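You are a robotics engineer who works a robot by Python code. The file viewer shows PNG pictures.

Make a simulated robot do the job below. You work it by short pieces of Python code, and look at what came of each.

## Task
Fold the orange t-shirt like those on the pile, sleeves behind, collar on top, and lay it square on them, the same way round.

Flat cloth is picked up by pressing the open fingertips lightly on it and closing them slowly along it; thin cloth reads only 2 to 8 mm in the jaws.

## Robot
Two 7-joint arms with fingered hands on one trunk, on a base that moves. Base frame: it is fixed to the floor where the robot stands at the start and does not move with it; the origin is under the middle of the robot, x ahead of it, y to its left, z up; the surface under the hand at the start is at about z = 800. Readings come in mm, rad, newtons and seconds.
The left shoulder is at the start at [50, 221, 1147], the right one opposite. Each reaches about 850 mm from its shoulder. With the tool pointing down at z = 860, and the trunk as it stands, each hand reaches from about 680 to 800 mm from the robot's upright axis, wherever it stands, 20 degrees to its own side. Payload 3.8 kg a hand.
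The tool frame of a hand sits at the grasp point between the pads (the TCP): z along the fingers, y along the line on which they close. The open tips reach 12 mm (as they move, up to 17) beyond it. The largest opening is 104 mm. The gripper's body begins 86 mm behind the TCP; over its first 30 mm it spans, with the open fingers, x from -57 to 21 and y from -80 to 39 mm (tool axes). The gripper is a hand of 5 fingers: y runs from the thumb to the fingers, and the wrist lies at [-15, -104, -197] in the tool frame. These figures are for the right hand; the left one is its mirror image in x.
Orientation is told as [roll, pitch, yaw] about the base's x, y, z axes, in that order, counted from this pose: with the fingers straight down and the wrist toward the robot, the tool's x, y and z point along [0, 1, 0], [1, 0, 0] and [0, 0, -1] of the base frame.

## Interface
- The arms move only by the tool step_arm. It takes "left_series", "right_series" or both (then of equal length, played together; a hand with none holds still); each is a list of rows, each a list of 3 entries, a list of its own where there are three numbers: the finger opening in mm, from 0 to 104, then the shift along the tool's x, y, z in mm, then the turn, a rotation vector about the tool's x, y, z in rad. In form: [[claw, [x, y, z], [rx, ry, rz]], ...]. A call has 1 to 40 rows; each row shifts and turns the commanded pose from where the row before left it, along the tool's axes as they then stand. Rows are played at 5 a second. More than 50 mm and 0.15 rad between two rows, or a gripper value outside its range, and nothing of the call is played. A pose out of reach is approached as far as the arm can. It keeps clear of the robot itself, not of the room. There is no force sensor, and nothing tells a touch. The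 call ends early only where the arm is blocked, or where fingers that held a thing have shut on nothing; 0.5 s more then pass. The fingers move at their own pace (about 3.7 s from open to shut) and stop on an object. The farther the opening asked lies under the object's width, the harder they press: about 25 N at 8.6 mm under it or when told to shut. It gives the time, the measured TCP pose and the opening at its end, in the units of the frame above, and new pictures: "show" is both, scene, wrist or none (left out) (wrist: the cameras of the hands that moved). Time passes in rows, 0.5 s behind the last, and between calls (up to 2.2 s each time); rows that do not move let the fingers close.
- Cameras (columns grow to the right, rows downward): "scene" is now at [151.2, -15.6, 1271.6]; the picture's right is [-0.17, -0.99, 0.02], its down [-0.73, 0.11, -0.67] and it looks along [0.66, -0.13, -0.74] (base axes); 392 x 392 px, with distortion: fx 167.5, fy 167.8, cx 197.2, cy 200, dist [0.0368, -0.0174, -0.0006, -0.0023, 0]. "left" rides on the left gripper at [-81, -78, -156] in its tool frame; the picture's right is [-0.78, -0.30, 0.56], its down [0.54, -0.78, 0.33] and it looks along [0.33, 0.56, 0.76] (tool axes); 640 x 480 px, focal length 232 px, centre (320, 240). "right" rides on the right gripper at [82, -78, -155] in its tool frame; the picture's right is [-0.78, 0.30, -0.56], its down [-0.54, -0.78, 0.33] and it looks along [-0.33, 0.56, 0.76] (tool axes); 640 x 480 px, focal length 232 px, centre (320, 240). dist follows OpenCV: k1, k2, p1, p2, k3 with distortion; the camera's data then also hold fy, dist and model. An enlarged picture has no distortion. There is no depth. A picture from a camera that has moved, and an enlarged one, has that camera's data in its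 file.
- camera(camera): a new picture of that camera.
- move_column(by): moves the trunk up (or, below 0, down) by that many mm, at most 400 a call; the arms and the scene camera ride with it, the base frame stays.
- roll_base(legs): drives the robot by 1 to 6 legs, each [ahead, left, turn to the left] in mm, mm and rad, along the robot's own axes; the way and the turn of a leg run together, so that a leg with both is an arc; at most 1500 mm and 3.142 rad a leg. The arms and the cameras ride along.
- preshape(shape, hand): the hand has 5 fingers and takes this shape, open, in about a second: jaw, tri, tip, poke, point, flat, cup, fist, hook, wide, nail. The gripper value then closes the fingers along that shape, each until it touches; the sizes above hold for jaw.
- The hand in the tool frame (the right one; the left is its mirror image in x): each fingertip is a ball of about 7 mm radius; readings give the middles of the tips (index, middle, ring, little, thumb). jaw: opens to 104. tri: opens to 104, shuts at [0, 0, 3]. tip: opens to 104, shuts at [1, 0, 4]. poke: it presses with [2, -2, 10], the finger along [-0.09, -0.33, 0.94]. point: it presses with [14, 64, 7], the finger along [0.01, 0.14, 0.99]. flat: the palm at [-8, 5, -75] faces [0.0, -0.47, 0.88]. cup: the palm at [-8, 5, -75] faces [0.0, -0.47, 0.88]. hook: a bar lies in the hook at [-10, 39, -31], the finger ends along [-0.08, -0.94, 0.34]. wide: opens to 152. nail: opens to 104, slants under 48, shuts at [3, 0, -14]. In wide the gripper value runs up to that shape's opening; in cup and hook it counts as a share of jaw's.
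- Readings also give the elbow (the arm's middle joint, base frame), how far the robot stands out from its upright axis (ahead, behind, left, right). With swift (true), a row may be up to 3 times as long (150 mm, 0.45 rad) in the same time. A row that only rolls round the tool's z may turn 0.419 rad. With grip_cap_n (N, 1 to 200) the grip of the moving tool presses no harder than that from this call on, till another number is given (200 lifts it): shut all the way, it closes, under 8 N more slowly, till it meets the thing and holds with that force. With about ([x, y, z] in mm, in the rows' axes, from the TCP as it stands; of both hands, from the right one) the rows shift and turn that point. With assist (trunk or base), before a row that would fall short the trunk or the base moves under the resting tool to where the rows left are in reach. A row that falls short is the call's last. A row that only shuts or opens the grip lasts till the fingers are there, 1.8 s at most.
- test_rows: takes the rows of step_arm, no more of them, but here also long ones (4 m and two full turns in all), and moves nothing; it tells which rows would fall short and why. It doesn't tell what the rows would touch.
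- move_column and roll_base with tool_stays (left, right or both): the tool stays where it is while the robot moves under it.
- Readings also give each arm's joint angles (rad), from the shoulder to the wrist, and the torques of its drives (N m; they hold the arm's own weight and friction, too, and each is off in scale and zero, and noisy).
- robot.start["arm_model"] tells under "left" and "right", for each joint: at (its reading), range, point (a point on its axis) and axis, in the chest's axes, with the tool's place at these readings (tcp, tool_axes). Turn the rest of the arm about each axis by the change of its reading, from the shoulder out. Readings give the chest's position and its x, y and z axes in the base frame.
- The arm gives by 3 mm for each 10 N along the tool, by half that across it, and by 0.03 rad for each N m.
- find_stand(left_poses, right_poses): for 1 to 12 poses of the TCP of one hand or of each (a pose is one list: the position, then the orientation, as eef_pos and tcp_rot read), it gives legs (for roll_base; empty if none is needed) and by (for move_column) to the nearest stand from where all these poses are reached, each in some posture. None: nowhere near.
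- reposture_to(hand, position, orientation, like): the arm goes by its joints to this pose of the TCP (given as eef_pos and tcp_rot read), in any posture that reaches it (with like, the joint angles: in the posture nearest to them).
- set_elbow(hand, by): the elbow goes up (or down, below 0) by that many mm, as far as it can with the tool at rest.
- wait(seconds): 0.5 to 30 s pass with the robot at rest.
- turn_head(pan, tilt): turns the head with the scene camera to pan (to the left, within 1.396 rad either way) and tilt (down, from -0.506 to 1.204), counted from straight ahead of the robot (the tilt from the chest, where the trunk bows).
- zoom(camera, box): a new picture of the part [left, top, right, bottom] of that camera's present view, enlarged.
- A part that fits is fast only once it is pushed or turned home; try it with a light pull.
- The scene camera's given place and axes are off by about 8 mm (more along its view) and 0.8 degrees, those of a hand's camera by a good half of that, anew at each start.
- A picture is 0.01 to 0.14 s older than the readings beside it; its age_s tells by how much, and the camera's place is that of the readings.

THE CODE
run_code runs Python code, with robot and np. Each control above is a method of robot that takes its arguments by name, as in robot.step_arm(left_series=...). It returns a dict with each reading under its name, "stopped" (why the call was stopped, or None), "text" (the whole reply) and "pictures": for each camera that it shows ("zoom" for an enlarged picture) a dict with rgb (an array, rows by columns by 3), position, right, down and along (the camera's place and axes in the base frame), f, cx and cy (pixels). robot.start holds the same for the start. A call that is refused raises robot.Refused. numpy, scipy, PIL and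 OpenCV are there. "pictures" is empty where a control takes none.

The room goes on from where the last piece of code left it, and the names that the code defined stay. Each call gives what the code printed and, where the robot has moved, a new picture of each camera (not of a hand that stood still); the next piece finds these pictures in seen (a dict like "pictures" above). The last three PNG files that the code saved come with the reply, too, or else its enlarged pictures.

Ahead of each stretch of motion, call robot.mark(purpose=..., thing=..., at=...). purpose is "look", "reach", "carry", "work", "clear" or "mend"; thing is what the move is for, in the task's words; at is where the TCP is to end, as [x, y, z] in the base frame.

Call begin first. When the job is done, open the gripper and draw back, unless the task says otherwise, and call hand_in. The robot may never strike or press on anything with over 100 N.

Request:
begin()

```text
The code runs in /workdir/runs/start0.
time_s: 0.0
left_eef_pos: [485.0, 93.0, 1051.6]
left_tcp_rot: [-0.003, -0.002, 0.002]
left_grip_width: 103.7
left_shape: jaw
left_fingertips: [[-6.3, 57.9, 3.1], [10.7, 59.0, 4.2], [27.5, 60.0, 0.2], [43.0, 57.0, -18.6], [-0.1, -59.3, 1.8]]
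left_joint angles: [1.651, 0.768, -1.19, 2.094, 1.073, -1.684, 1.203]
left_joint torques: [13.4, -0.7, 7.25, -0.58, -0.69, 0.33, 0.0]
left_elbow: [280.0, 404.0, 1144.0]
right_eef_pos: [445.1, -343.2, 1093.7]
right_tcp_rot: [0.002, 0.009, 0.002]
right_grip_width: 103.7
right_shape: jaw
right_fingertips: [[6.1, 58.2, 2.2], [-10.6, 59.2, 3.6], [-28.4, 59.0, 0.0], [-42.8, 56.7, -19.0], [0.8, -58.9, 2.6]]
right_joint angles: [0.443, 1.707, 0.103, 2.129, 1.557, -1.302, 0.59]
right_joint torques: [7.69, 9.28, 6.63, -2.27, -0.38, 0.72, 0.01]
right_elbow: [66.0, -510.2, 1195.9]
trunk travel left (down, up): [-225.0, 231.0]
robot x, y, heading: [-2.0, -1.0, -0.003]
stands out: [560.0, 320.0, 470.0, 580.0]
chest position: [11.1, 0.0, 1152.3]
chest axes: [[0.99, 0.0, -0.141], [0.0, 1.0, 0.0001], [0.141, -0.0001, 0.99]]
head pan, tilt: [-0.168, 0.693]
at 0 s; pictures: scene, right, left
```

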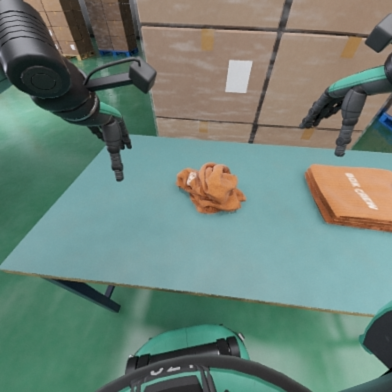

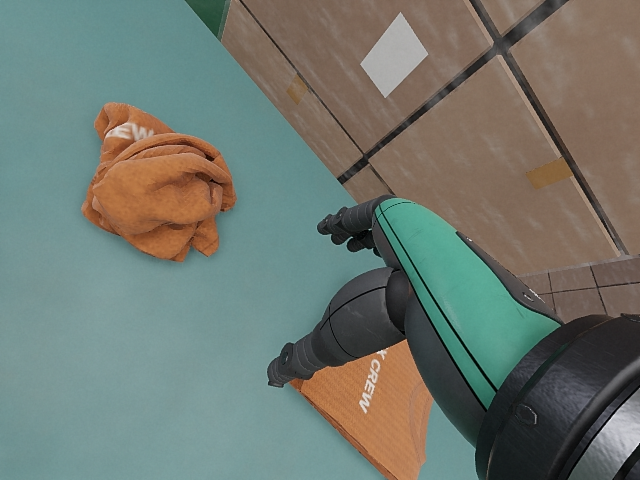

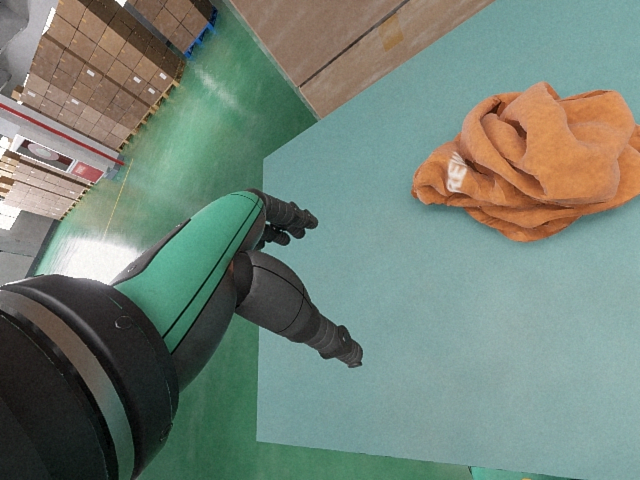

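```python
print(robot.start.keys())
for k,v in robot.start.items():
    if k not in('pictures','text'): print(k,v)
for k,p in robot.start['pictures'].items():
    print(k,{a:b for a,b in p.items() if a!='rgb'})
z=robot.zoom(camera='scene',box=[160,140,260,240])
z2=robot.zoom(camera='scene',box=[292,145,392,245])
z3=robot.zoom(camera='right',box=[60,80,260,280])
print({a:b for a,b in z['pictures']['zoom'].items() if a!='rgb'}, z['pictures']['zoom']['rgb'].shape)
```

```text
dict_keys(['stopped', 'text', 'time_s', 'left_eef_pos', 'left_tcp_rot', 'left_grip_width', 'left_shape', 'left_fingertips', 'left_joint angles', 'left_joint torques', 'left_elbow', 'right_eef_pos', 'right_tcp_rot', 'right_grip_width', 'right_shape', 'right_fingertips', 'right_joint angles', 'right_joint torques', 'right_elbow', 'trunk travel left (down, up)', 'robot x, y, heading', 'stands out', 'chest position', 'chest axes', 'head pan, tilt', 'pictures', 'arm_model'])
stopped None
time_s 0.0
left_eef_pos [485.0, 93.0, 1051.6]
left_tcp_rot [-0.003, -0.002, 0.002]
left_grip_width 103.7
left_shape jaw
left_fingertips [[-6.3, 57.9, 3.1], [10.7, 59.0, 4.2], [27.5, 60.0, 0.2], [43.0, 57.0, -18.6], [-0.1, -59.3, 1.8]]
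left_joint angles [1.651, 0.768, -1.19, 2.094, 1.073, -1.684, 1.203]
left_joint torques [13.4, -0.7, 7.25, -0.58, -0.69, 0.33, 0.0]
left_elbow [280.0, 404.0, 1144.0]
right_eef_pos [445.1, -343.2, 1093.7]
right_tcp_rot [0.002, 0.009, 0.002]
right_grip_width 103.7
right_shape jaw
right_fingertips [[6.1, 58.2, 2.2], [-10.6, 59.2, 3.6], [-28.4, 59.0, 0.0], [-42.8, 56.7, -19.0], [0.8, -58.9, 2.6]]
right_joint angles [0.443, 1.707, 0.103, 2.129, 1.557, -1.302, 0.59]
right_joint torques [7.69, 9.28, 6.63, -2.27, -0.38, 0.72, 0.01]
right_elbow [66.0, -510.2, 1195.9]
trunk travel left (down, up) [-225.0, 231.0]
robot x, y, heading [-2.0, -1.0, -0.003]
stands out [560.0, 320.0, 470.0, 580.0]
chest position [11.1, 0.0, 1152.3]
chest axes [[0.99, 0.0, -0.141], [0.0, 1.0, 0.0001], [0.141, -0.0001, 0.99]]
head pan, tilt [-0.168, 0.693]
arm_model {'left': {'at': [1.65091, 0.76847, -1.18979, 2.0944, 1.07338, -1.68389, 1.20218], 'range': [[-1.15192, 2.96706], [-0.40143, 2.56563], [-2.56563, 2.56563], [0.03491, 2.51327], [-2.86234, 2.86234], [-2.00713, 2.00713], [-3.00197, 3.00197]], 'point': [[39.7, 152.1, 0.2], [39.7, 221.2, 0.2], [102.5, 282.1, 5.3], [267.1, 404.4, 29.6], [312.7, 315.2, 72.7], [351.2, 108.8, 147.8], [390.3, 108.7, 109.1]], 'axis': [[0.0, -1.0, 0.0001], [-0.0803, 0.0001, 0.9968], [-0.7167, -0.695, -0.0577], [0.3321, -0.2674, -0.9045], [-0.1728, 0.9255, -0.337], [-0.6565, -0.3633, -0.6611], [-0.7101, 0.002, 0.7041]], 'slides': [False, False, False, False, False, False, False], 'tcp': [482.9, 93.2, -32.3], 'tool_axes': [[-0.0009, 1.0, -0.0037], [0.9897, 0.0014, 0.1434], [0.1434, -0.0035, -0.9897]]}, 'right': {'at': [0.44296, 1.70641, 0.10245, 2.12983, 1.55701, -1.30219, 0.58957], 'range': [[-1.15192, 2.96706], [-0.40143, 2.56563], [-2.56563, 2.56563], [0.03491, 2.51327],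 [-2.86234, 2.86234], [-2.00713, 2.00713], [-3.00197, 3.00197]], 'point': [[39.7, -152.0, 0.2], [39.7, -221.0, 0.2], [34.6, -307.8, 10.9], [48.1, -510.0, 51.2], [139.4, -478.2, 101.7], [307.9, -358.4, 185.2], [346.6, -358.3, 146.1]], 'axis': [[0.0, -1.0, 0.0001], [-0.9034, 0.0, -0.4288], [-0.058, -0.9908, 0.1222], [-0.515, 0.1345, 0.8466], [0.7558, 0.5372, 0.3744], [0.3973, -0.8307, 0.39], [0.7025, 0.0018, -0.7117]], 'slides': [False, False, False, False, False, False, False], 'tcp': [437.6, -343.0, 3.6], 'tool_axes': [[-0.0019, 1.0, 0.0006], [0.9912, 0.0018, 0.1327], [0.1327, 0.0009, -0.9912]]}}
scene {'position': array([ 151.2,  -15.6, 1271.6]), 'right': array([-0.1653, -0.986 ,  0.0235]), 'down': array([-0.7323,  0.1068, -0.6726]), 'along': array([ 0.6606, -0.1284, -0.7397]), 'f': 167.5, 'cx': 197.2, 'cy': 200.0, 'fy': 167.8, 'dist': array([ 0.0368, -0.0174, -0.0006, -0.0023,  0.    ]), 'model': 'radial', 'age_s': 0.024}
right {'position': array([ 369. , -262.7, 1250.7]), 'right': array([ 0.3016, -0.7756,  0.5546]), 'down': array([-0.7778, -0.5365, -0.3274]), 'along': array([ 0.5515, -0.3326, -0.7651]), 'f': 232.5, 'cx': 320.0, 'cy': 240.0, 'age_s': 0.025}
left {'position': array([ 406.8,   13. , 1207.4]), 'right': array([-0.2923, -0.779 , -0.5548]), 'down': array([-0.7766,  0.5318, -0.3378]), 'along': array([ 0.5582,  0.332 , -0.7604]), 'f': 232.5, 'cx': 320.0, 'cy': 240.0, 'age_s': 0.032}
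{'position': array([ 151.2,  -15.6, 1271.6]), 'right': array([-0.1653, -0.986 ,  0.0235]), 'down': array([-0.7323,  0.1068, -0.6726]), 'along': array([ 0.6606, -0.1284, -0.7397]), 'f': 658.5, 'cx': 145.8, 'cy': 234.6, 'age_s': 0.024} (392, 392, 3)
at 0 s; pictures: 002_zoom.png, 003_zoom.png, 004_zoom.png
```

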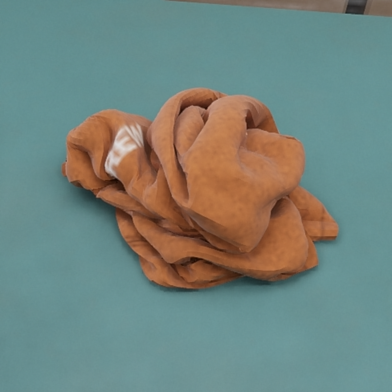

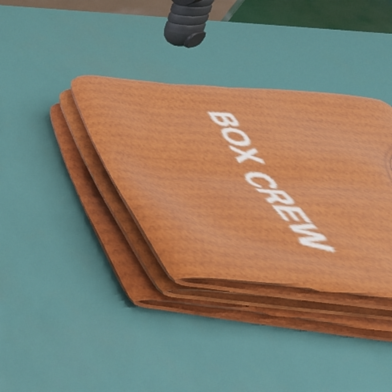

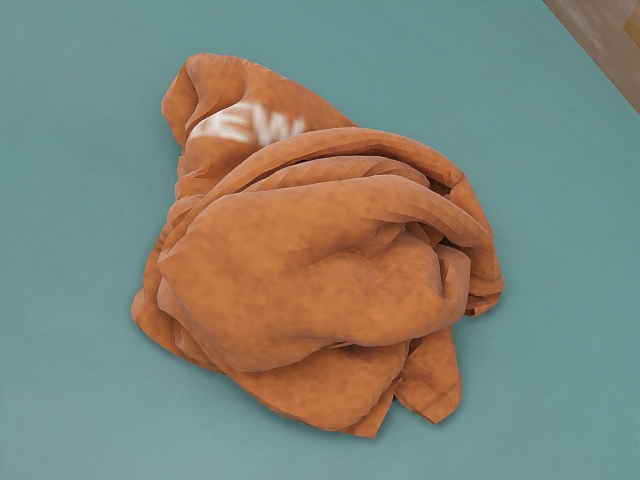

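```python
import cv2, numpy as np
from PIL import Image, ImageDraw
from scipy.spatial.transform import Rotation as Rot
def ray(p,u,v):
    x=(u-p['cx'])/p['f']; y=(v-p['cy'])/p.get('fy',p['f'])
    if 'dist' in p and p['dist'] is not None:
        pt=cv2.undistortPointsIter(np.array([[[x,y]]],float),np.eye(3),np.array(p['dist']),None,None,(3,50,1e-9))[0,0]; x,y=pt
    d=np.array(p['along'])+x*np.array(p['right'])+y*np.array(p['down'])
    return np.array(p['position'],float), d/np.linalg.norm(d)
def onz(p,u,v,z=800):
    o,d=ray(p,u,v); return o+d*(z-o[2])/d[2]
def proj(p,P):
    P=np.asarray(P,float); d=P-np.array(p['position'])
    zc=d@np.array(p['along']); zc=np.where(zc>1,zc,np.nan)
    x=d@np.array(p['right'])/zc; y=d@np.array(p['down'])/zc
    if 'dist' in p and p['dist'] is not None:
        k1,k2,p1,p2,k3=p['dist']; r2=x*x+y*y; s=1+k1*r2+k2*r2*r2+k3*r2**3
        s=np.where(r2<4.0,s,np.nan)
        x,y=x*s+2*p1*x*y+p2*(r2+2*x*x), y*s+p1*(r2+2*y*y)+2*p2*x*y
    return np.stack([p['cx']+p['f']*x,p['cy']+p.get('fy',p['f'])*y],-1)
def tri(obs):
    A=np.zeros((3,3));b=np.zeros(3)
    rs=[ray(*o) for o in obs]
    for o,d in rs:
        M=np.eye(3)-np.outer(d,d);A+=M;b+=M@o
    X=np.linalg.solve(A,b)
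    return X,[float(np.linalg.norm(np.cross(X-o,d))) for o,d in rs]
def ortho(p,xr=(200,900),yr=(-800,500),z=800,s=1.0,grid=True):
    xs=np.arange(xr[1],xr[0],-1/s); ys=np.arange(yr[1],yr[0],-1/s)
    X,Y=np.meshgrid(xs,ys,indexing='ij')
    uv=np.nan_to_num(proj(p,np.stack([X,Y,np.full_like(X,z)],-1)),nan=-10).astype(np.float32)
    im=cv2.remap(np.ascontiguousarray(p['rgb']),uv[...,0],uv[...,1],cv2.INTER_CUBIC)
    return addgrid(im,xr,yr,s) if grid else im
def addgrid(im,xr,yr,s,step=100):
    im=im.copy(); ov=im.copy()
    for x in range(int(np.ceil(xr[0]/step))*step,xr[1]+1,step):
        r=int((xr[1]-x)*s); cv2.line(ov,(0,r),(im.shape[1],r),(255,255,255),1); cv2.putText(im,str(x),(2,r-2),0,0.4,(255,255,0),1);cv2.putText(ov,str(x),(2,r-2),0,0.4,(255,255,0),1)
    for y in range(int(np.ceil(yr[0]/step))*step,yr[1]+1,step):
        c=int((yr[1]-y)*s); cv2.line(ov,(c,0),(c,im.shape[0]),(255,255,255),1); cv2.putText(im,str(y),(c+2,12),0,0.4,(255,255,0),1);cv2.putText(ov,str(y),(c+2,12),0,0.4,(255,255,0),1)
    return cv2.addWeighted(im,0.65,ov,0.35,0)
def save(im,name): Image.fromarray(im).save(name)
P0=robot.start['pictures']
robot.mark(purpose='look',thing='pile',at=[445,-343,1094])
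r=robot.turn_head(pan=-0.65,tilt=0.75)
S1=r['pictures']['scene']
save(ortho(P0['scene'],(150,950),(-900,600),s=0.8),'o1.png')
save(ortho(S1,(150,950),(-1000,500),s=0.8),'o2.png')
```

```text
at 1 s; pictures: scene, o1.png, o2.png
```

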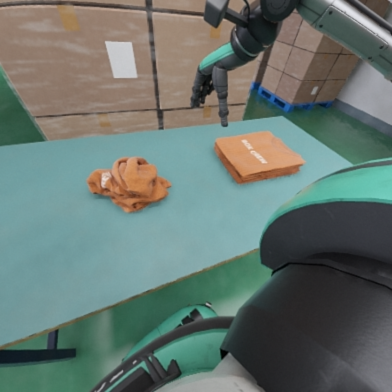

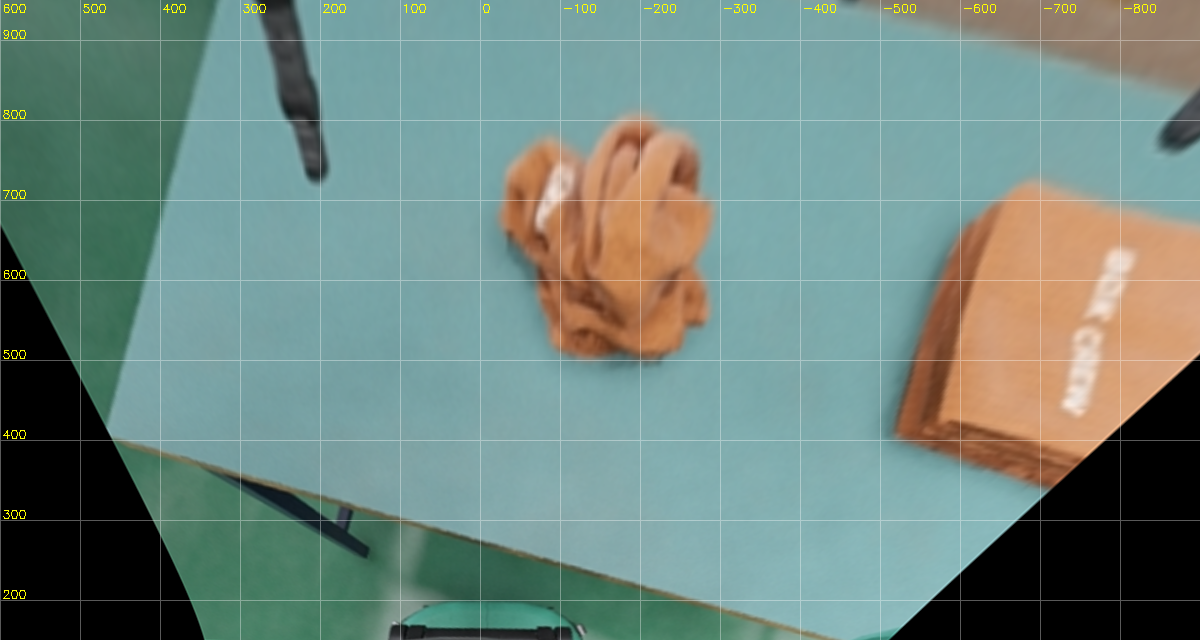

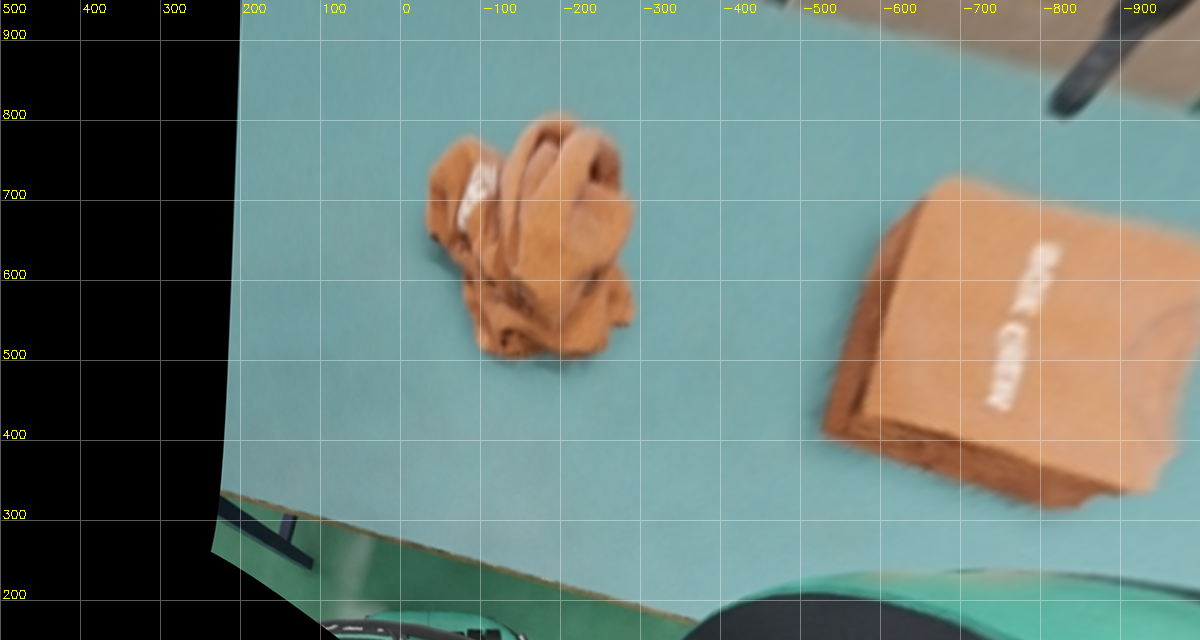

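```python
def zoom(cam,box):
    return robot.zoom(camera=cam,box=[float(b) for b in box])['pictures']['zoom']
Zp=zoom('scene',[208,108,312,212])
Zp2=zoom('scene',[245,122,311,188])
Zp3=zoom('right',[270,320,450,480])
save(cv2.resize(Zp['rgb'],None,fx=2.5,fy=2.5,interpolation=cv2.INTER_CUBIC),'a.png')
save(cv2.resize(Zp2['rgb'],None,fx=2.5,fy=2.5,interpolation=cv2.INTER_CUBIC),'b.png')
save(Zp3['rgb'],'c.png')
```

```text
at 1 s; pictures: a.png, b.png, c.png
```

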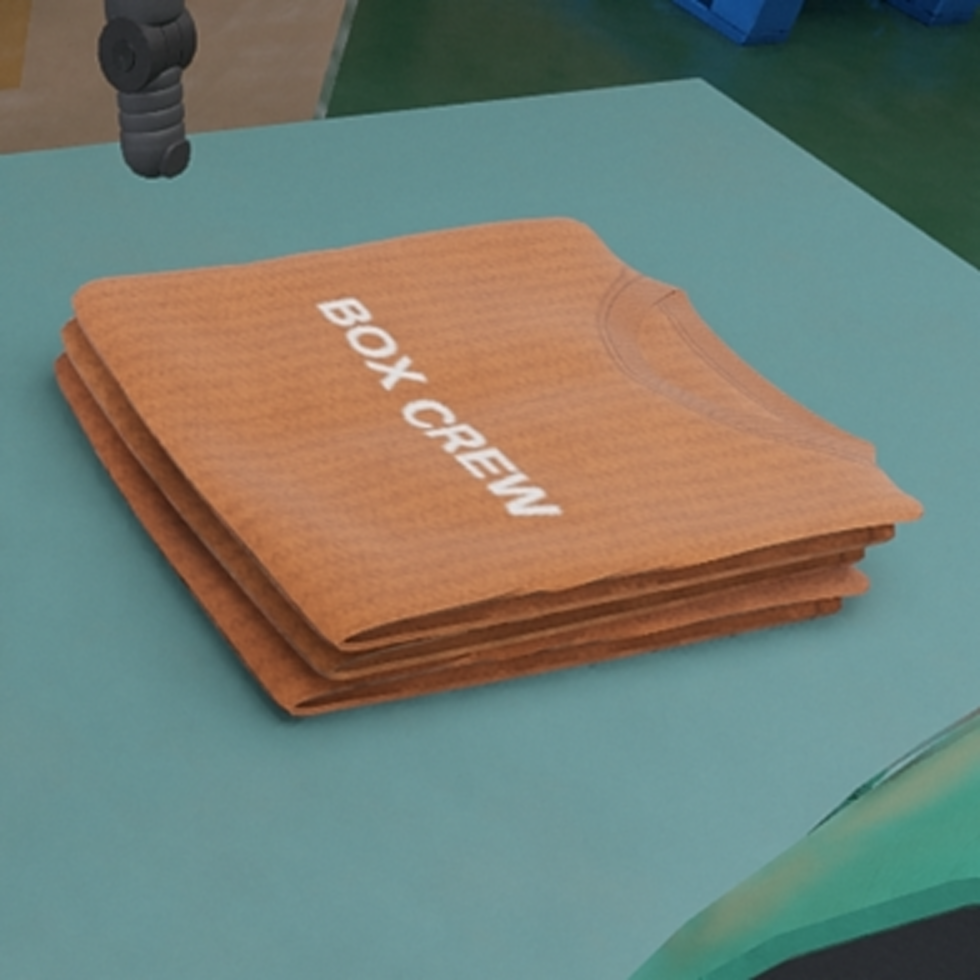

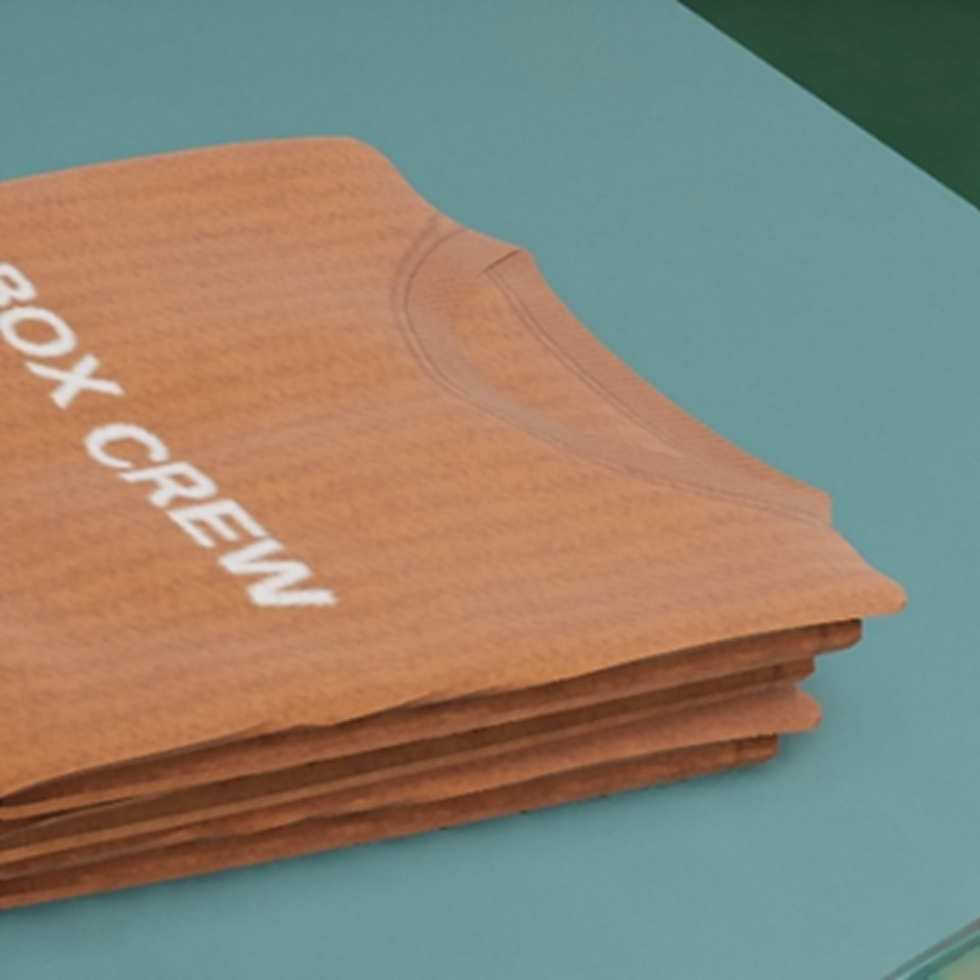

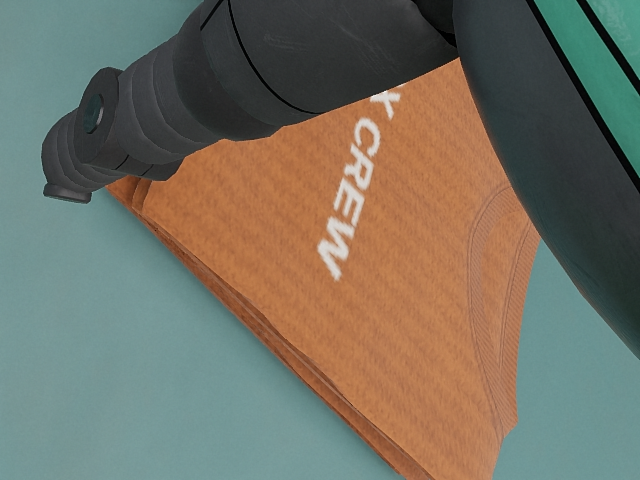

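```python
print(tri([(Zp,560/2.5,513/2.5),(Zp3,337,280)]))
print(tri([(Zp,873/2.5,444/2.5),(Zp3,517,422)]))
for zz in (840,850):
  print(zz)
  for n,(u,v) in dict(nearbot=(340,645),farbot=(76,295),farsh=(580,220),nearsh=(922,512),farcol=(685,290),nearcol=(873,444),B=(320,305),W=(510,513)).items():
    print(n,onz(Zp,u/2.5,v/2.5,zz).round())
print(onz(Zp,292/2.5,713/2.5,803), onz(Zp,700/2.5,79/2.5,800))
# table corners
print('near-left',tri([(P0['scene'],0.5,268),(P0['left'],257,441)]))
print('far-left',tri([(P0['scene'],114,134),(P0['left'],263,158)]))
print(onz(P0['left'],257,441),onz(P0['left'],263,158),onz(P0['scene'],0.5,268))
Za=zoom('scene',[80,140,180,240]); Zb=zoom('right',[60,80,260,280]); Zc=zoom('left',[400,60,640,260])
save(cv2.resize(Za['rgb'],None,fx=2.5,fy=2.5,interpolation=cv2.INTER_CUBIC),'a.png')
save(cv2.resize(Zb['rgb'],None,fx=1.5,fy=1.5,interpolation=cv2.INTER_CUBIC),'b.png')
save(cv2.resize(Zc['rgb'],None,fx=1.5,fy=1.5,interpolation=cv2.INTER_CUBIC),'c.png')
```

```text
(array([ 380.09552601, -626.24843831,  884.5291927 ]), [2.9925879276879956, 2.9925879276879237])
(array([ 343.64050586, -823.16693886,  869.8999883 ]), [5.236377139223644, 5.236377139223714])
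840
nearbot [ 400. -536.  840.]
farbot [ 667. -621.  840.]
farsh [ 585. -947.  840.]
nearsh [ 314. -860.  840.]
farcol [ 503. -935.  840.]
nearcol [ 359. -892.  840.]
B [ 595. -732.  840.]
W [ 421. -676.  840.]
850
nearbot [ 394. -525.  850.]
farbot [ 654. -608.  850.]
farsh [ 574. -926.  850.]
nearsh [ 310. -841.  850.]
farcol [ 494. -915.  850.]
nearcol [ 354. -872.  850.]
B [ 584. -717.  850.]
W [ 414. -661.  850.]
[ 403.62218671 -525.07168006  803.        ] [  721.33137976 -1302.715954     800.        ]
near-left (array([392.36533402, 435.51318541, 826.19369733]), [0.8488009832549848, 0.8488009832548576])
far-left (array([1135.52881092,  283.78862173,  800.30216161]), [0.4418091369409382, 0.4418091369411625])
[391.45449589 465.89224634 800.        ] [1135.53569309  283.46314849  800.        ] [406.08505489 460.77512001 800.        ]
at 1 s; pictures: a.png, b.png, c.png
```

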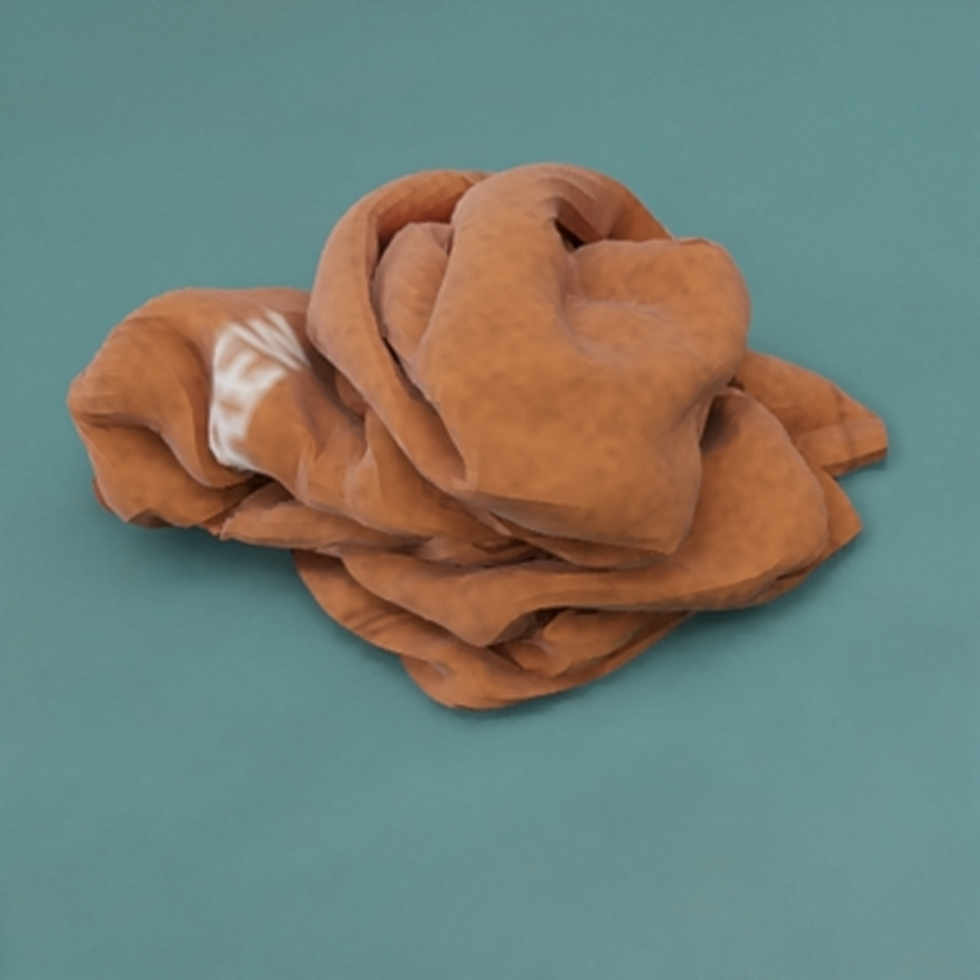

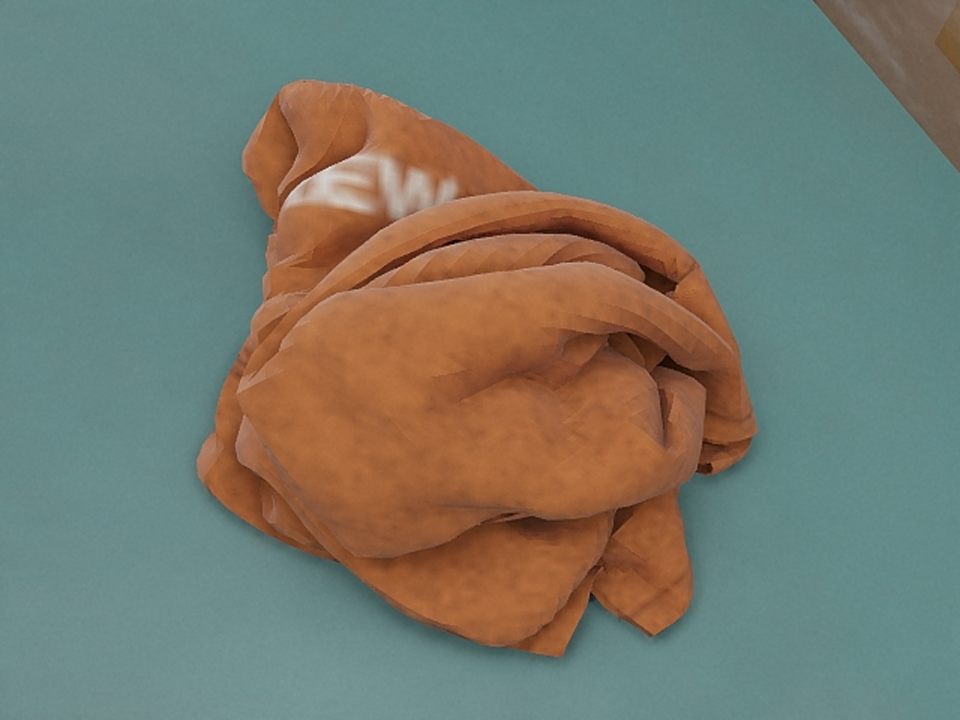

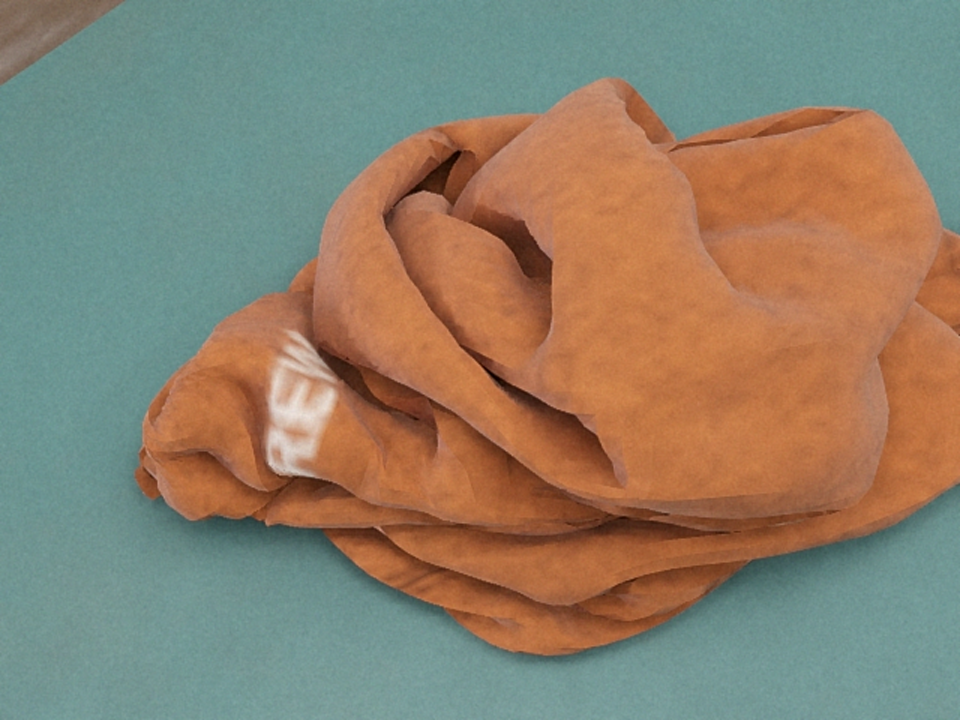

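```python
import time
R0=np.array([[0,1,0],[1,0,0],[0,0,-1.]]).T
def rpy2R(rpy): return Rot.from_euler('xyz',rpy).as_matrix()@R0
def R2rpy(R): return Rot.from_matrix(R@R0.T).as_euler('xyz')
AM=robot.start['arm_model']
def fk(hand,q,full=False):
    m=AM[hand]; R=np.eye(3); t=np.zeros(3); pts=[];axs=[]
    for i in range(7):
        p=np.array(m['point'][i]); a=np.array(m['axis'][i]); a=a/np.linalg.norm(a)
        pts.append(R@p+t); axs.append(R@a)
        th=q[i]-m['at'][i]; K=np.array([[0,-a[2],a[1]],[a[2],0,-a[0]],[-a[1],a[0],0]])
        Ri=np.eye(3)+np.sin(th)*K+(1-np.cos(th))*K@K
        t=t+R@(p-Ri@p); R=R@Ri
    P=R@np.array(m['tcp'])+t; RR=R@np.array(m['tool_axes']).T
    return (P,RR,np.array(pts),np.array(axs)) if full else (P,RR)
def ik(hand,P,R,q0,it=80):
    m=AM[hand]; lo,hi=np.array(m['range']).T; lo=lo+.05;hi=hi-.05; q=np.array(q0,float)
    for k in range(it):
        p,r,pts,axs=fk(hand,q,True)
        e=np.r_[(P-p)/300,Rot.from_matrix(R@r.T).as_rotvec()]
        if np.linalg.norm(e)<2e-3: return q,True
        J=np.vstack([np.cross(axs,p-pts).T/300,axs.T])
        for _ in range(2):
            dq=J.T@np.linalg.solve(J@J.T+0.003*np.eye(6),e)
            bad=((q<=lo)&(dq<0))|((q>=hi)&(dq>0))
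            if not bad.any():break
            J[:,bad]=0
        q=np.clip(q+dq*min(1,0.4/np.abs(dq).max()),lo,hi)
    return q,False
st=robot.start
Cp=np.array(st['chest position']); Ca=np.array(st['chest axes']).T
for h in('left','right'):
    p,r,pts,axs=fk(h,st[h+'_joint angles'],True); print(Cp+Ca@p,R2rpy(Ca@r),(Cp+pts@Ca.T).round())
for zz in (810,):
  for dz in (0,120):
    print('z',zz,'dz',dz)
    for x in range(900,200,-50):
        s=''
        for y in range(700,-500,-100):
            q,ok=ik('left',Ca.T@(np.array([x,y,zz-dz])-Cp),Ca.T@R0,st['left_joint angles'])
            s+=' #' if ok else ' .'
        print(x,s)
t=robot.test_rows(left_series=[[104,[0,0,200],[0,0,0]],[104,[0,-100,0],[0,0,0]],[104,[0,300,0],[0,0,0]],[104,[0,100,0],[0,0,0]]])
print(t)
```

```text
[ 484.73171876   93.09934785 1052.24435173] [-0.00370915 -0.00256281  0.00213561] [[  50.  152. 1147.]
 [  50.  221. 1147.]
 [ 113.  282. 1143.]
 [ 280.  404. 1144.]
 [ 331.  315. 1180.]
 [ 380.  109. 1249.]
 [ 413.  109. 1205.]]
[ 445.02367835 -343.28899693 1094.5486973 ] [0.00105888 0.00752565 0.00065084] [[  50. -152. 1147.]
 [  50. -221. 1147.]
 [  47. -308. 1158.]
 [  66. -510. 1196.]
 [ 163. -478. 1234.]
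 [ 342. -359. 1293.]
 [ 375. -359. 1248.]]
z 810 dz 0
900  . . . . . . . . . . . .
850  . . . . . . . . . . . .
800  . . . . . . . . . . . .
750  . . . . # # # . . . . .
700  . . . # # # # # . . . .
650  . . # # # # # # # . . .
600  . # # # # # # # # . . .
550  . # # # # # # # # # . .
500  # # # # # # # # # # . .
450  # # # # # # # # # # . .
400  # # # # # # # # # # . .
350  # # # # . . . # # # . .
300  # # # # . . . # # # . .
250  # # # . . . . # # # . .
z 810 dz 120
900  . . . . . . . . . . . .
850  . . . . . . . . . . . .
800  . . . . . . . . . . . .
750  . . . . . . . . . . . .
700  . . . . # # # . . . . .
650  . . . # # # # # . . . .
600  . . # # # # # # # . . .
550  . # # # # # # # # . . .
500  . # # # # # # # # # . .
450  . # # # # # # # # # . .
400  # # # # # # # # # # . .
350  # # # # # # # # # # . .
300  # # # # # # # # # # . .
250  # # # # # # # # # # . .
{'stopped': None, 'text': 'left hand would fall short: row 4 (row 4: the arm is stretched; short by 25.0 mm and 0.0 rad; the last pose is in reach with the trunk moved by -50.0 mm; with assist the robot looks for a place from which the rows are in reach)\nleft fingertips at the last pose, as now bent (base frame): [[843.0, 87.0, 850.0], [844.0, 104.0, 849.0], [845.0, 121.0, 853.0], [842.0, 136.0, 872.0], [726.0, 93.0, 851.0]]', 'left hand would fall short': 'row 4 (row 4: the arm is stretched; short by 25.0 mm and 0.0 rad; the last pose is in reach with the trunk moved by -50.0 mm; with assist the robot looks for a place from which the rows are in reach)', 'left fingertips at the last pose, as now bent (base frame)': [[843.0, 87.0, 850.0], [844.0, 104.0, 849.0], [845.0, 121.0, 853.0], [842.0, 136.0, 872.0], [726.0, 93.0, 851.0]], 'pictures': {}}
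at 1 s; pictures: scene
```

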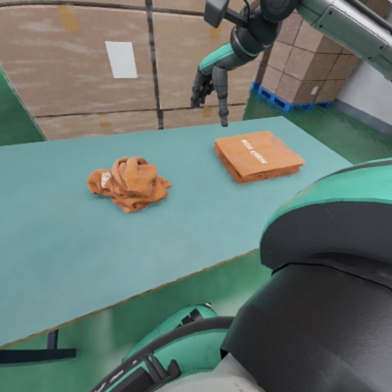

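```python
def up(im,f): return cv2.resize(im,None,fx=f,fy=f,interpolation=cv2.INTER_CUBIC)
def enh(im):
    lab=cv2.cvtColor(im,cv2.COLOR_RGB2LAB); lab[...,0]=cv2.createCLAHE(2.5,(3,3)).apply(lab[...,0]); return cv2.cvtColor(lab,cv2.COLOR_LAB2RGB)
Z1=zoom('left',[400,130,507,210]); Z2=zoom('right',[75,90,182,170]); Z3=zoom('right',[150,175,270,265])
save(up(enh(Z1['rgb']),1.5),'a.png');save(up(enh(Z2['rgb']),1.5),'b.png');save(up(enh(Z3['rgb']),1.5),'c.png')
```

```text
at 1 s; pictures: a.png, b.png, c.png
```

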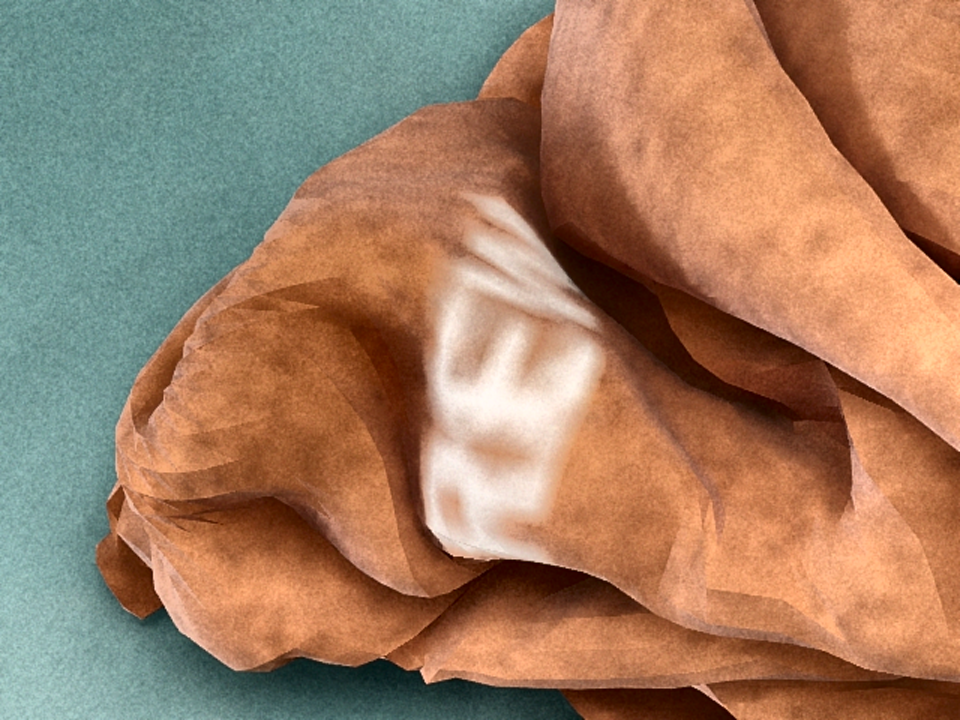

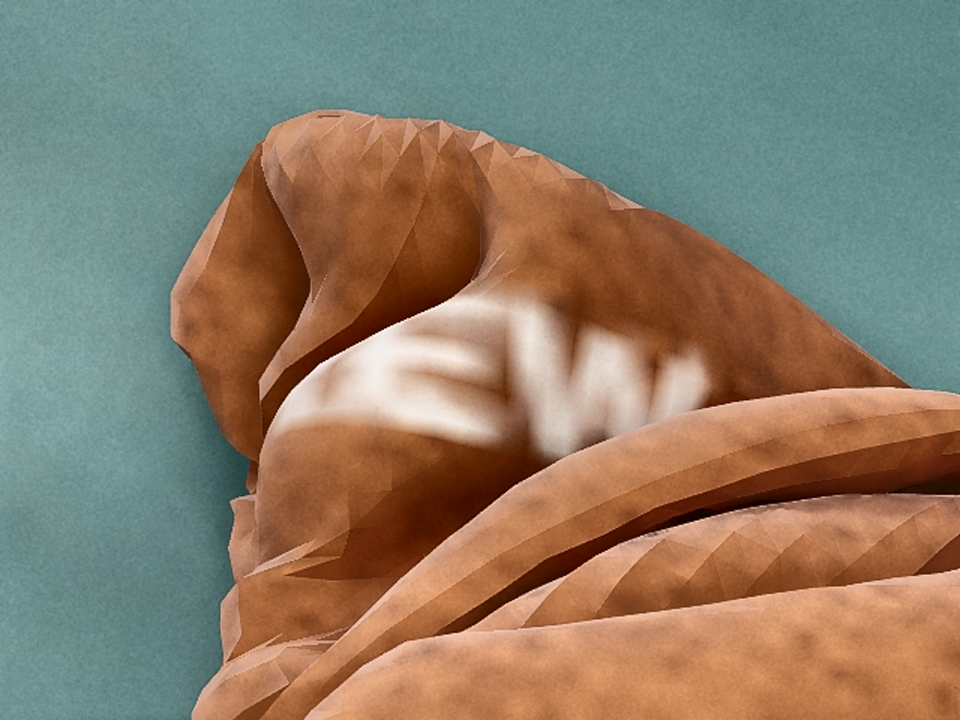

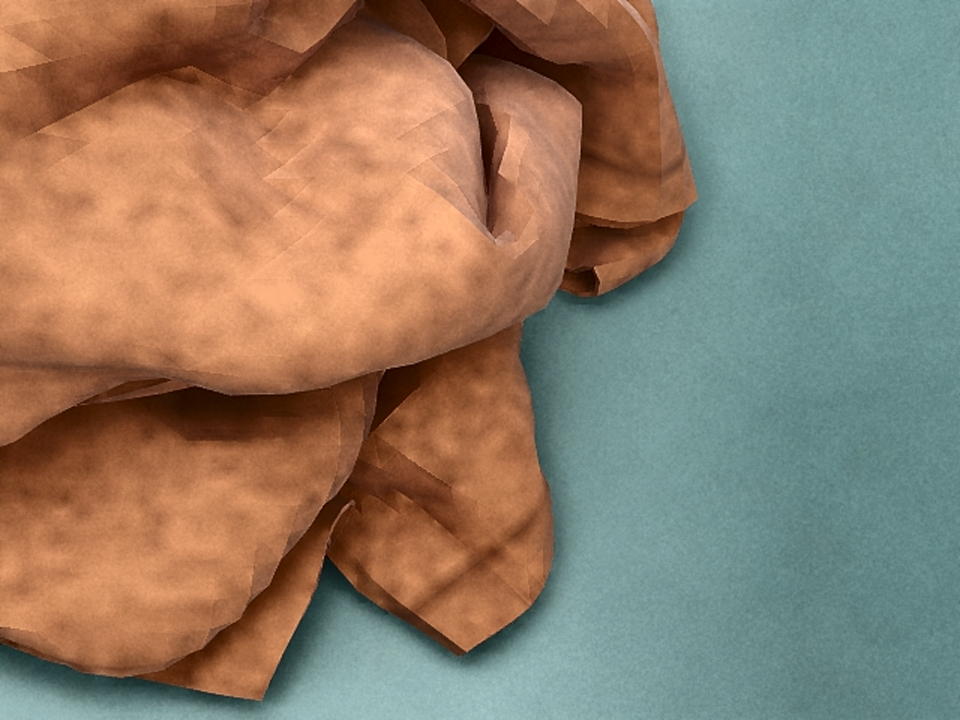

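```python
print('crease top',tri([(Z1,125/1.5,487/1.5),(Z2,263/1.5,145/1.5),(Za,72/2.5,400/2.5)]))
print('W tl',tri([(Z1,440/1.5,265/1.5),(Z2,520/1.5,310/1.5)]))
print('W tr',tri([(Z1,480/1.5,197/1.5),(Z2,695/1.5,352/1.5)]))
print('near lobe',tri([(Z1,240/1.5,668/1.5),(Z2,172/1.5,335/1.5),(Za,125/2.5,520/2.5)]))
print('cuff corner',tri([(Z3,465/1.5,655/1.5),(Za,886/2.5,458/2.5)]))
print('corner',tri([(Z3,262/1.5,698/1.5),(Za,862/2.5,527/2.5)]))
ST=dict(robot.start)
def upd(r):
    for k,v in r.items():
        if k not in('pictures','text'): ST[k]=v
    return r
upd(r)
def pose(h): return np.array(ST[h+'_eef_pos'],float), rpy2R(ST[h+'_tcp_rot'])
from scipy.interpolate import PchipInterpolator
from scipy.spatial.transform import Slerp
GR={'left':104,'right':104}
def mkpaths(wps,v=40,w=0.13,nrows=None,ease=True):
    # wps: {hand:[(pos,R,grip),...]} equal length -> dense poses per row
    hands=list(wps); K=len(wps[hands[0]]); D={}
    for h in hands:
        p,R=pose(h); L=[(p,R,GR[h])]
        for a in wps[h]:
            L.append((L[-1][0] if a[0] is None else np.array(a[0],float), L[-1][1] if a[1] is None else a[1], L[-1][2] if a[2] is None else a[2]))
        D[h]=L
    vs=np.broadcast_to(v,(K,))
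    seg=[max(max(np.linalg.norm(D[h][i+1][0]-D[h][i][0])/vs[i], Rot.from_matrix(D[h][i+1][1]@D[h][i][1].T).magnitude()/w,0.3) for h in hands) for i in range(K)]
    T=np.r_[0,np.cumsum(seg)]
    n=nrows or max(1,int(np.ceil(T[-1]))+(1 if ease and T[-1]>2 else 0))
    while True:
        wts=np.ones(n)
        if ease and n>3: wts[0]=wts[-1]=0.5
        ts=np.minimum(np.r_[0,np.cumsum(wts)]/wts.sum()*T[-1],T[-1])
        out={};ok=True
        for h in hands:
            PP=np.array([a[0] for a in D[h]])
            P=PchipInterpolator(T,PP)(ts) if K>1 else np.array([np.interp(ts,T,PP[:,j]) for j in range(3)]).T
            RR=Slerp(T,Rot.from_matrix(np.array([a[1] for a in D[h]])))(ts).as_matrix()
            G=[D[h][min(K,max(1,int(np.searchsorted(T,t-1e-9))))][2] for t in ts]
            rows=[]
            for i in range(n):
                d=RR[i].T@(P[i+1]-P[i]); rv=Rot.from_matrix(RR[i].T@RR[i+1]).as_rotvec()
                if np.linalg.norm(d)>49 or np.linalg.norm(rv)>0.147: ok=False
                rows.append([float(G[i+1]),d.tolist(),rv.tolist()])
            out[h]=rows
        if ok: return out
        n+=1
def brief(r):
    s='t=%.1f stopped=%s'%(ST['time_s'],r.get('stopped'))
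    for h in('left','right'): s+='\n %s %s %s grip %s q %s'%(h,ST[h+'_eef_pos'],ST[h+'_tcp_rot'],ST[h+'_grip_width'],np.round(ST[h+'_joint angles'],2).tolist())
    for k in r:
        if 'short' in k: s+='\n '+k+': '+str(r[k])
    print(s)
def go(left=None,right=None,v=40,w=0.13,test=False,show='none',hold=0,quiet=False,ease=True,**kw):
    wps={h:x for h,x in(('left',left),('right',right)) if x is not None}
    rows=mkpaths(wps,v,w,ease=ease)
    for h in rows: rows[h]+= [[rows[h][-1][0],[0,0,0],[0,0,0]] for _ in range(hold)]
    n=len(next(iter(rows.values())))
    if test:
        t=robot.test_rows(**{h+'_series':x[:40] for h,x in rows.items()}); print(n,'rows;',[ (k,v) for k,v in t.items() if 'fingertips' not in k and k not in('text','pictures','stopped')]); return t
    for i in range(0,n,40):
        r=upd(robot.step_arm(**{h+'_series':x[i:i+40] for h,x in rows.items()},show=show,**kw))
        if r['stopped']: break
    for h in rows: GR[h]=rows[h][-1][0]
    if not quiet: brief(r)
    return r
def grip(left=None,right=None,n=2,show='none',**kw):
    a={}
    for h,g in(('left',left),('right',right)):
        if g is not None: a[h+'_series']=[[g,[0,0,0],[0,0,0]] for _ in range(n)]; GR[h]=g
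    r=upd(robot.step_arm(**a,show=show,**kw)); brief(r); return r
TA=np.radians(-14.3); U=np.array([np.cos(TA),np.sin(TA),0]); V=np.array([-np.sin(TA),np.cos(TA),0]); Z=np.array([0,0,1.])
def T(u,v,z): return U*u+V*v+Z*z
def toT(P): P=np.asarray(P,float); return np.stack([P@U,P@V,P@Z],-1)
def RT(yaw=0,pitch=0,roll=0): # degrees, table frame; pitch>0: fingers swing forward
    return Rot.from_euler('z',TA+np.radians(yaw)).as_matrix()@Rot.from_euler('y',-np.radians(pitch)).as_matrix()@Rot.from_euler('x',np.radians(roll)).as_matrix()@R0
def orthoT(p,ur=(200,1100),vr=(-850,600),z=800,s=0.8,grid=True):
    us=np.arange(ur[1],ur[0],-1/s); vs=np.arange(vr[1],vr[0],-1/s)
    A,B=np.meshgrid(us,vs,indexing='ij')
    uv=np.nan_to_num(proj(p,A[...,None]*U+B[...,None]*V+Z*z),nan=-10).astype(np.float32)
    im=cv2.remap(np.ascontiguousarray(p['rgb']),uv[...,0],uv[...,1],cv2.INTER_CUBIC)
    return addgrid(im,ur,vr,s) if grid else im
save(orthoT(P0['left'],(400,900),(-300,300),z=840,s=1.5),'a.png')
save(orthoT(P0['right'],(400,900),(-300,300),z=840,s=1.5),'b.png')
```

```text
crease top (array([616.27285563, -32.35758496, 890.06156405]), [11.235779590261439, 8.095689399781536, 8.998617644343303])
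W tl (array([607.69604918, -76.31091535, 905.74858004]), [8.262199985550751, 8.26219998555081])
W tr (array([625.26868166, -90.53568124, 894.22812573]), [5.794387770832317, 5.794387770832424])
near lobe (array([594.13088788, -30.80195731, 858.25007174]), [9.840068631423284, 6.969576022456559, 8.163572176113941])
cuff corner (array([ 503.50856319, -263.16648906,  841.4012212 ]), [1.5744875365977793, 1.5744875365975204])
corner (array([ 475.79684436, -237.0992807 ,  845.356288  ]), [1.468692447971702, 1.4686924479717132])
Traceback (most recent call last):
  File "code7", line 13, in <module>
    upd(r)
    ~~~^^^
  File "code7", line 10, in upd
    for k,v in r.items():
               ^^^^^^^
AttributeError: 'numpy.ndarray' object has no attribute 'items'. Did you mean: 'item'?
at 1 s; pictures: none, as the robot has not moved
```

```python
ST=dict(robot.start)
def upd(r):
    for k,v in r.items():
        if k not in('pictures','text'): ST[k]=v
    return r
def pose(h): return np.array(ST[h+'_eef_pos'],float), rpy2R(ST[h+'_tcp_rot'])
from scipy.interpolate import PchipInterpolator
from scipy.spatial.transform import Slerp
GR={'left':104,'right':104}
def mkpaths(wps,v=40,w=0.13,nrows=None,ease=True):
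    hands=list(wps); K=len(wps[hands[0]]); D={}
    for h in hands:
        p,R=pose(h); L=[(p,R,GR[h])]
        for a in wps[h]:
            L.append((L[-1][0] if a[0] is None else np.array(a[0],float), L[-1][1] if a[1] is None else a[1], L[-1][2] if a[2] is None else a[2]))
        D[h]=L
    vs=np.broadcast_to(v,(K,))
    seg=[max(max(np.linalg.norm(D[h][i+1][0]-D[h][i][0])/vs[i], Rot.from_matrix(D[h][i+1][1]@D[h][i][1].T).magnitude()/w,0.3) for h in hands) for i in range(K)]
    TT=np.r_[0,np.cumsum(seg)]
    n=nrows or max(1,int(np.ceil(TT[-1]))+(1 if ease and TT[-1]>2 else 0))
    while True:
        wts=np.ones(n)
        if ease and n>3: wts[0]=wts[-1]=0.5
        ts=np.minimum(np.r_[0,np.cumsum(wts)]/wts.sum()*TT[-1],TT[-1])
        out={};ok=True
        for h in hands:
            PP=np.array([a[0] for a in D[h]])
            P=PchipInterpolator(TT,PP)(ts) if K>1 else np.array([np.interp(ts,TT,PP[:,j]) for j in range(3)]).T
            RR=Slerp(TT,Rot.from_matrix(np.array([a[1] for a in D[h]])))(ts).as_matrix()
            G=[D[h][min(K,max(1,int(np.searchsorted(TT,t-1e-9))))][2] for t in ts]
            rows=[]
            for i in range(n):
                d=RR[i].T@(P[i+1]-P[i]); rv=Rot.from_matrix(RR[i].T@RR[i+1]).as_rotvec()
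                if np.linalg.norm(d)>49 or np.linalg.norm(rv)>0.147: ok=False
                rows.append([float(G[i+1]),d.tolist(),rv.tolist()])
            out[h]=rows
        if ok: return out
        n+=1
def brief(r):
    s='t=%.1f stopped=%s'%(ST['time_s'],r.get('stopped'))
    for h in('left','right'): s+='\n %s T%s rot %s grip %s q %s'%(h,toT(ST[h+'_eef_pos']).round(1).tolist(),ST[h+'_tcp_rot'],ST[h+'_grip_width'],np.round(ST[h+'_joint angles'],2).tolist())
    for k in r:
        if 'short' in k: s+='\n '+k+': '+str(r[k])
    print(s)
def go(left=None,right=None,v=40,w=0.13,test=False,show='none',hold=0,quiet=False,ease=True,**kw):
    wps={h:x for h,x in(('left',left),('right',right)) if x is not None}
    rows=mkpaths(wps,v,w,ease=ease)
    for h in rows: rows[h]+= [[rows[h][-1][0],[0,0,0],[0,0,0]] for _ in range(hold)]
    n=len(next(iter(rows.values())))
    if test:
        t=robot.test_rows(**{h+'_series':x[:40] for h,x in rows.items()}); print(n,'rows;',[ (k,v) for k,v in t.items() if 'fingertips' not in k and k not in('text','pictures','stopped')]); return t
    for i in range(0,n,40):
        r=upd(robot.step_arm(**{h+'_series':x[i:i+40] for h,x in rows.items()},show=show,**kw))
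        if r['stopped']: break
    for h in rows: GR[h]=rows[h][-1][0]
    if not quiet: brief(r)
    return r
def grip(left=None,right=None,n=2,show='none',**kw):
    a={}
    for h,g in(('left',left),('right',right)):
        if g is not None: a[h+'_series']=[[g,[0,0,0],[0,0,0]] for _ in range(n)]; GR[h]=g
    r=upd(robot.step_arm(**a,show=show,**kw)); brief(r); return r
TA=np.radians(-14.3); U=np.array([np.cos(TA),np.sin(TA),0]); V=np.array([-np.sin(TA),np.cos(TA),0]); Z=np.array([0,0,1.])
def T(u,v,z): return U*u+V*v+Z*z
def toT(P): P=np.asarray(P,float); return np.stack([P@U,P@V,P@Z],-1)
def RT(yaw=0,pitch=0,roll=0): # degrees, table frame; pitch>0: fingers swing forward
    return Rot.from_euler('z',TA+np.radians(yaw)).as_matrix()@Rot.from_euler('y',-np.radians(pitch)).as_matrix()@Rot.from_euler('x',np.radians(roll)).as_matrix()@R0
def orthoT(p,ur=(200,1100),vr=(-850,600),z=800,s=0.8,grid=True):
    us=np.arange(ur[1],ur[0],-1/s); vs=np.arange(vr[1],vr[0],-1/s)
    A,B=np.meshgrid(us,vs,indexing='ij')
    uv=np.nan_to_num(proj(p,A[...,None]*U+B[...,None]*V+Z*z),nan=-10).astype(np.float32)
    im=cv2.remap(np.ascontiguousarray(p['rgb']),uv[...,0],uv[...,1],cv2.INTER_CUBIC)
    return addgrid(im,ur,vr,s) if grid else im
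for zz,n in((800,'a'),(820,'b'),(840,'c')):
    ims=[orthoT(P0[k],z=zz).astype(float) for k in('scene','left','right')]
    save(np.stack([i.mean(2) for i in ims],-1).astype(np.uint8),n+'.png')
```

```text
at 1 s; pictures: a.png, b.png, c.png
```

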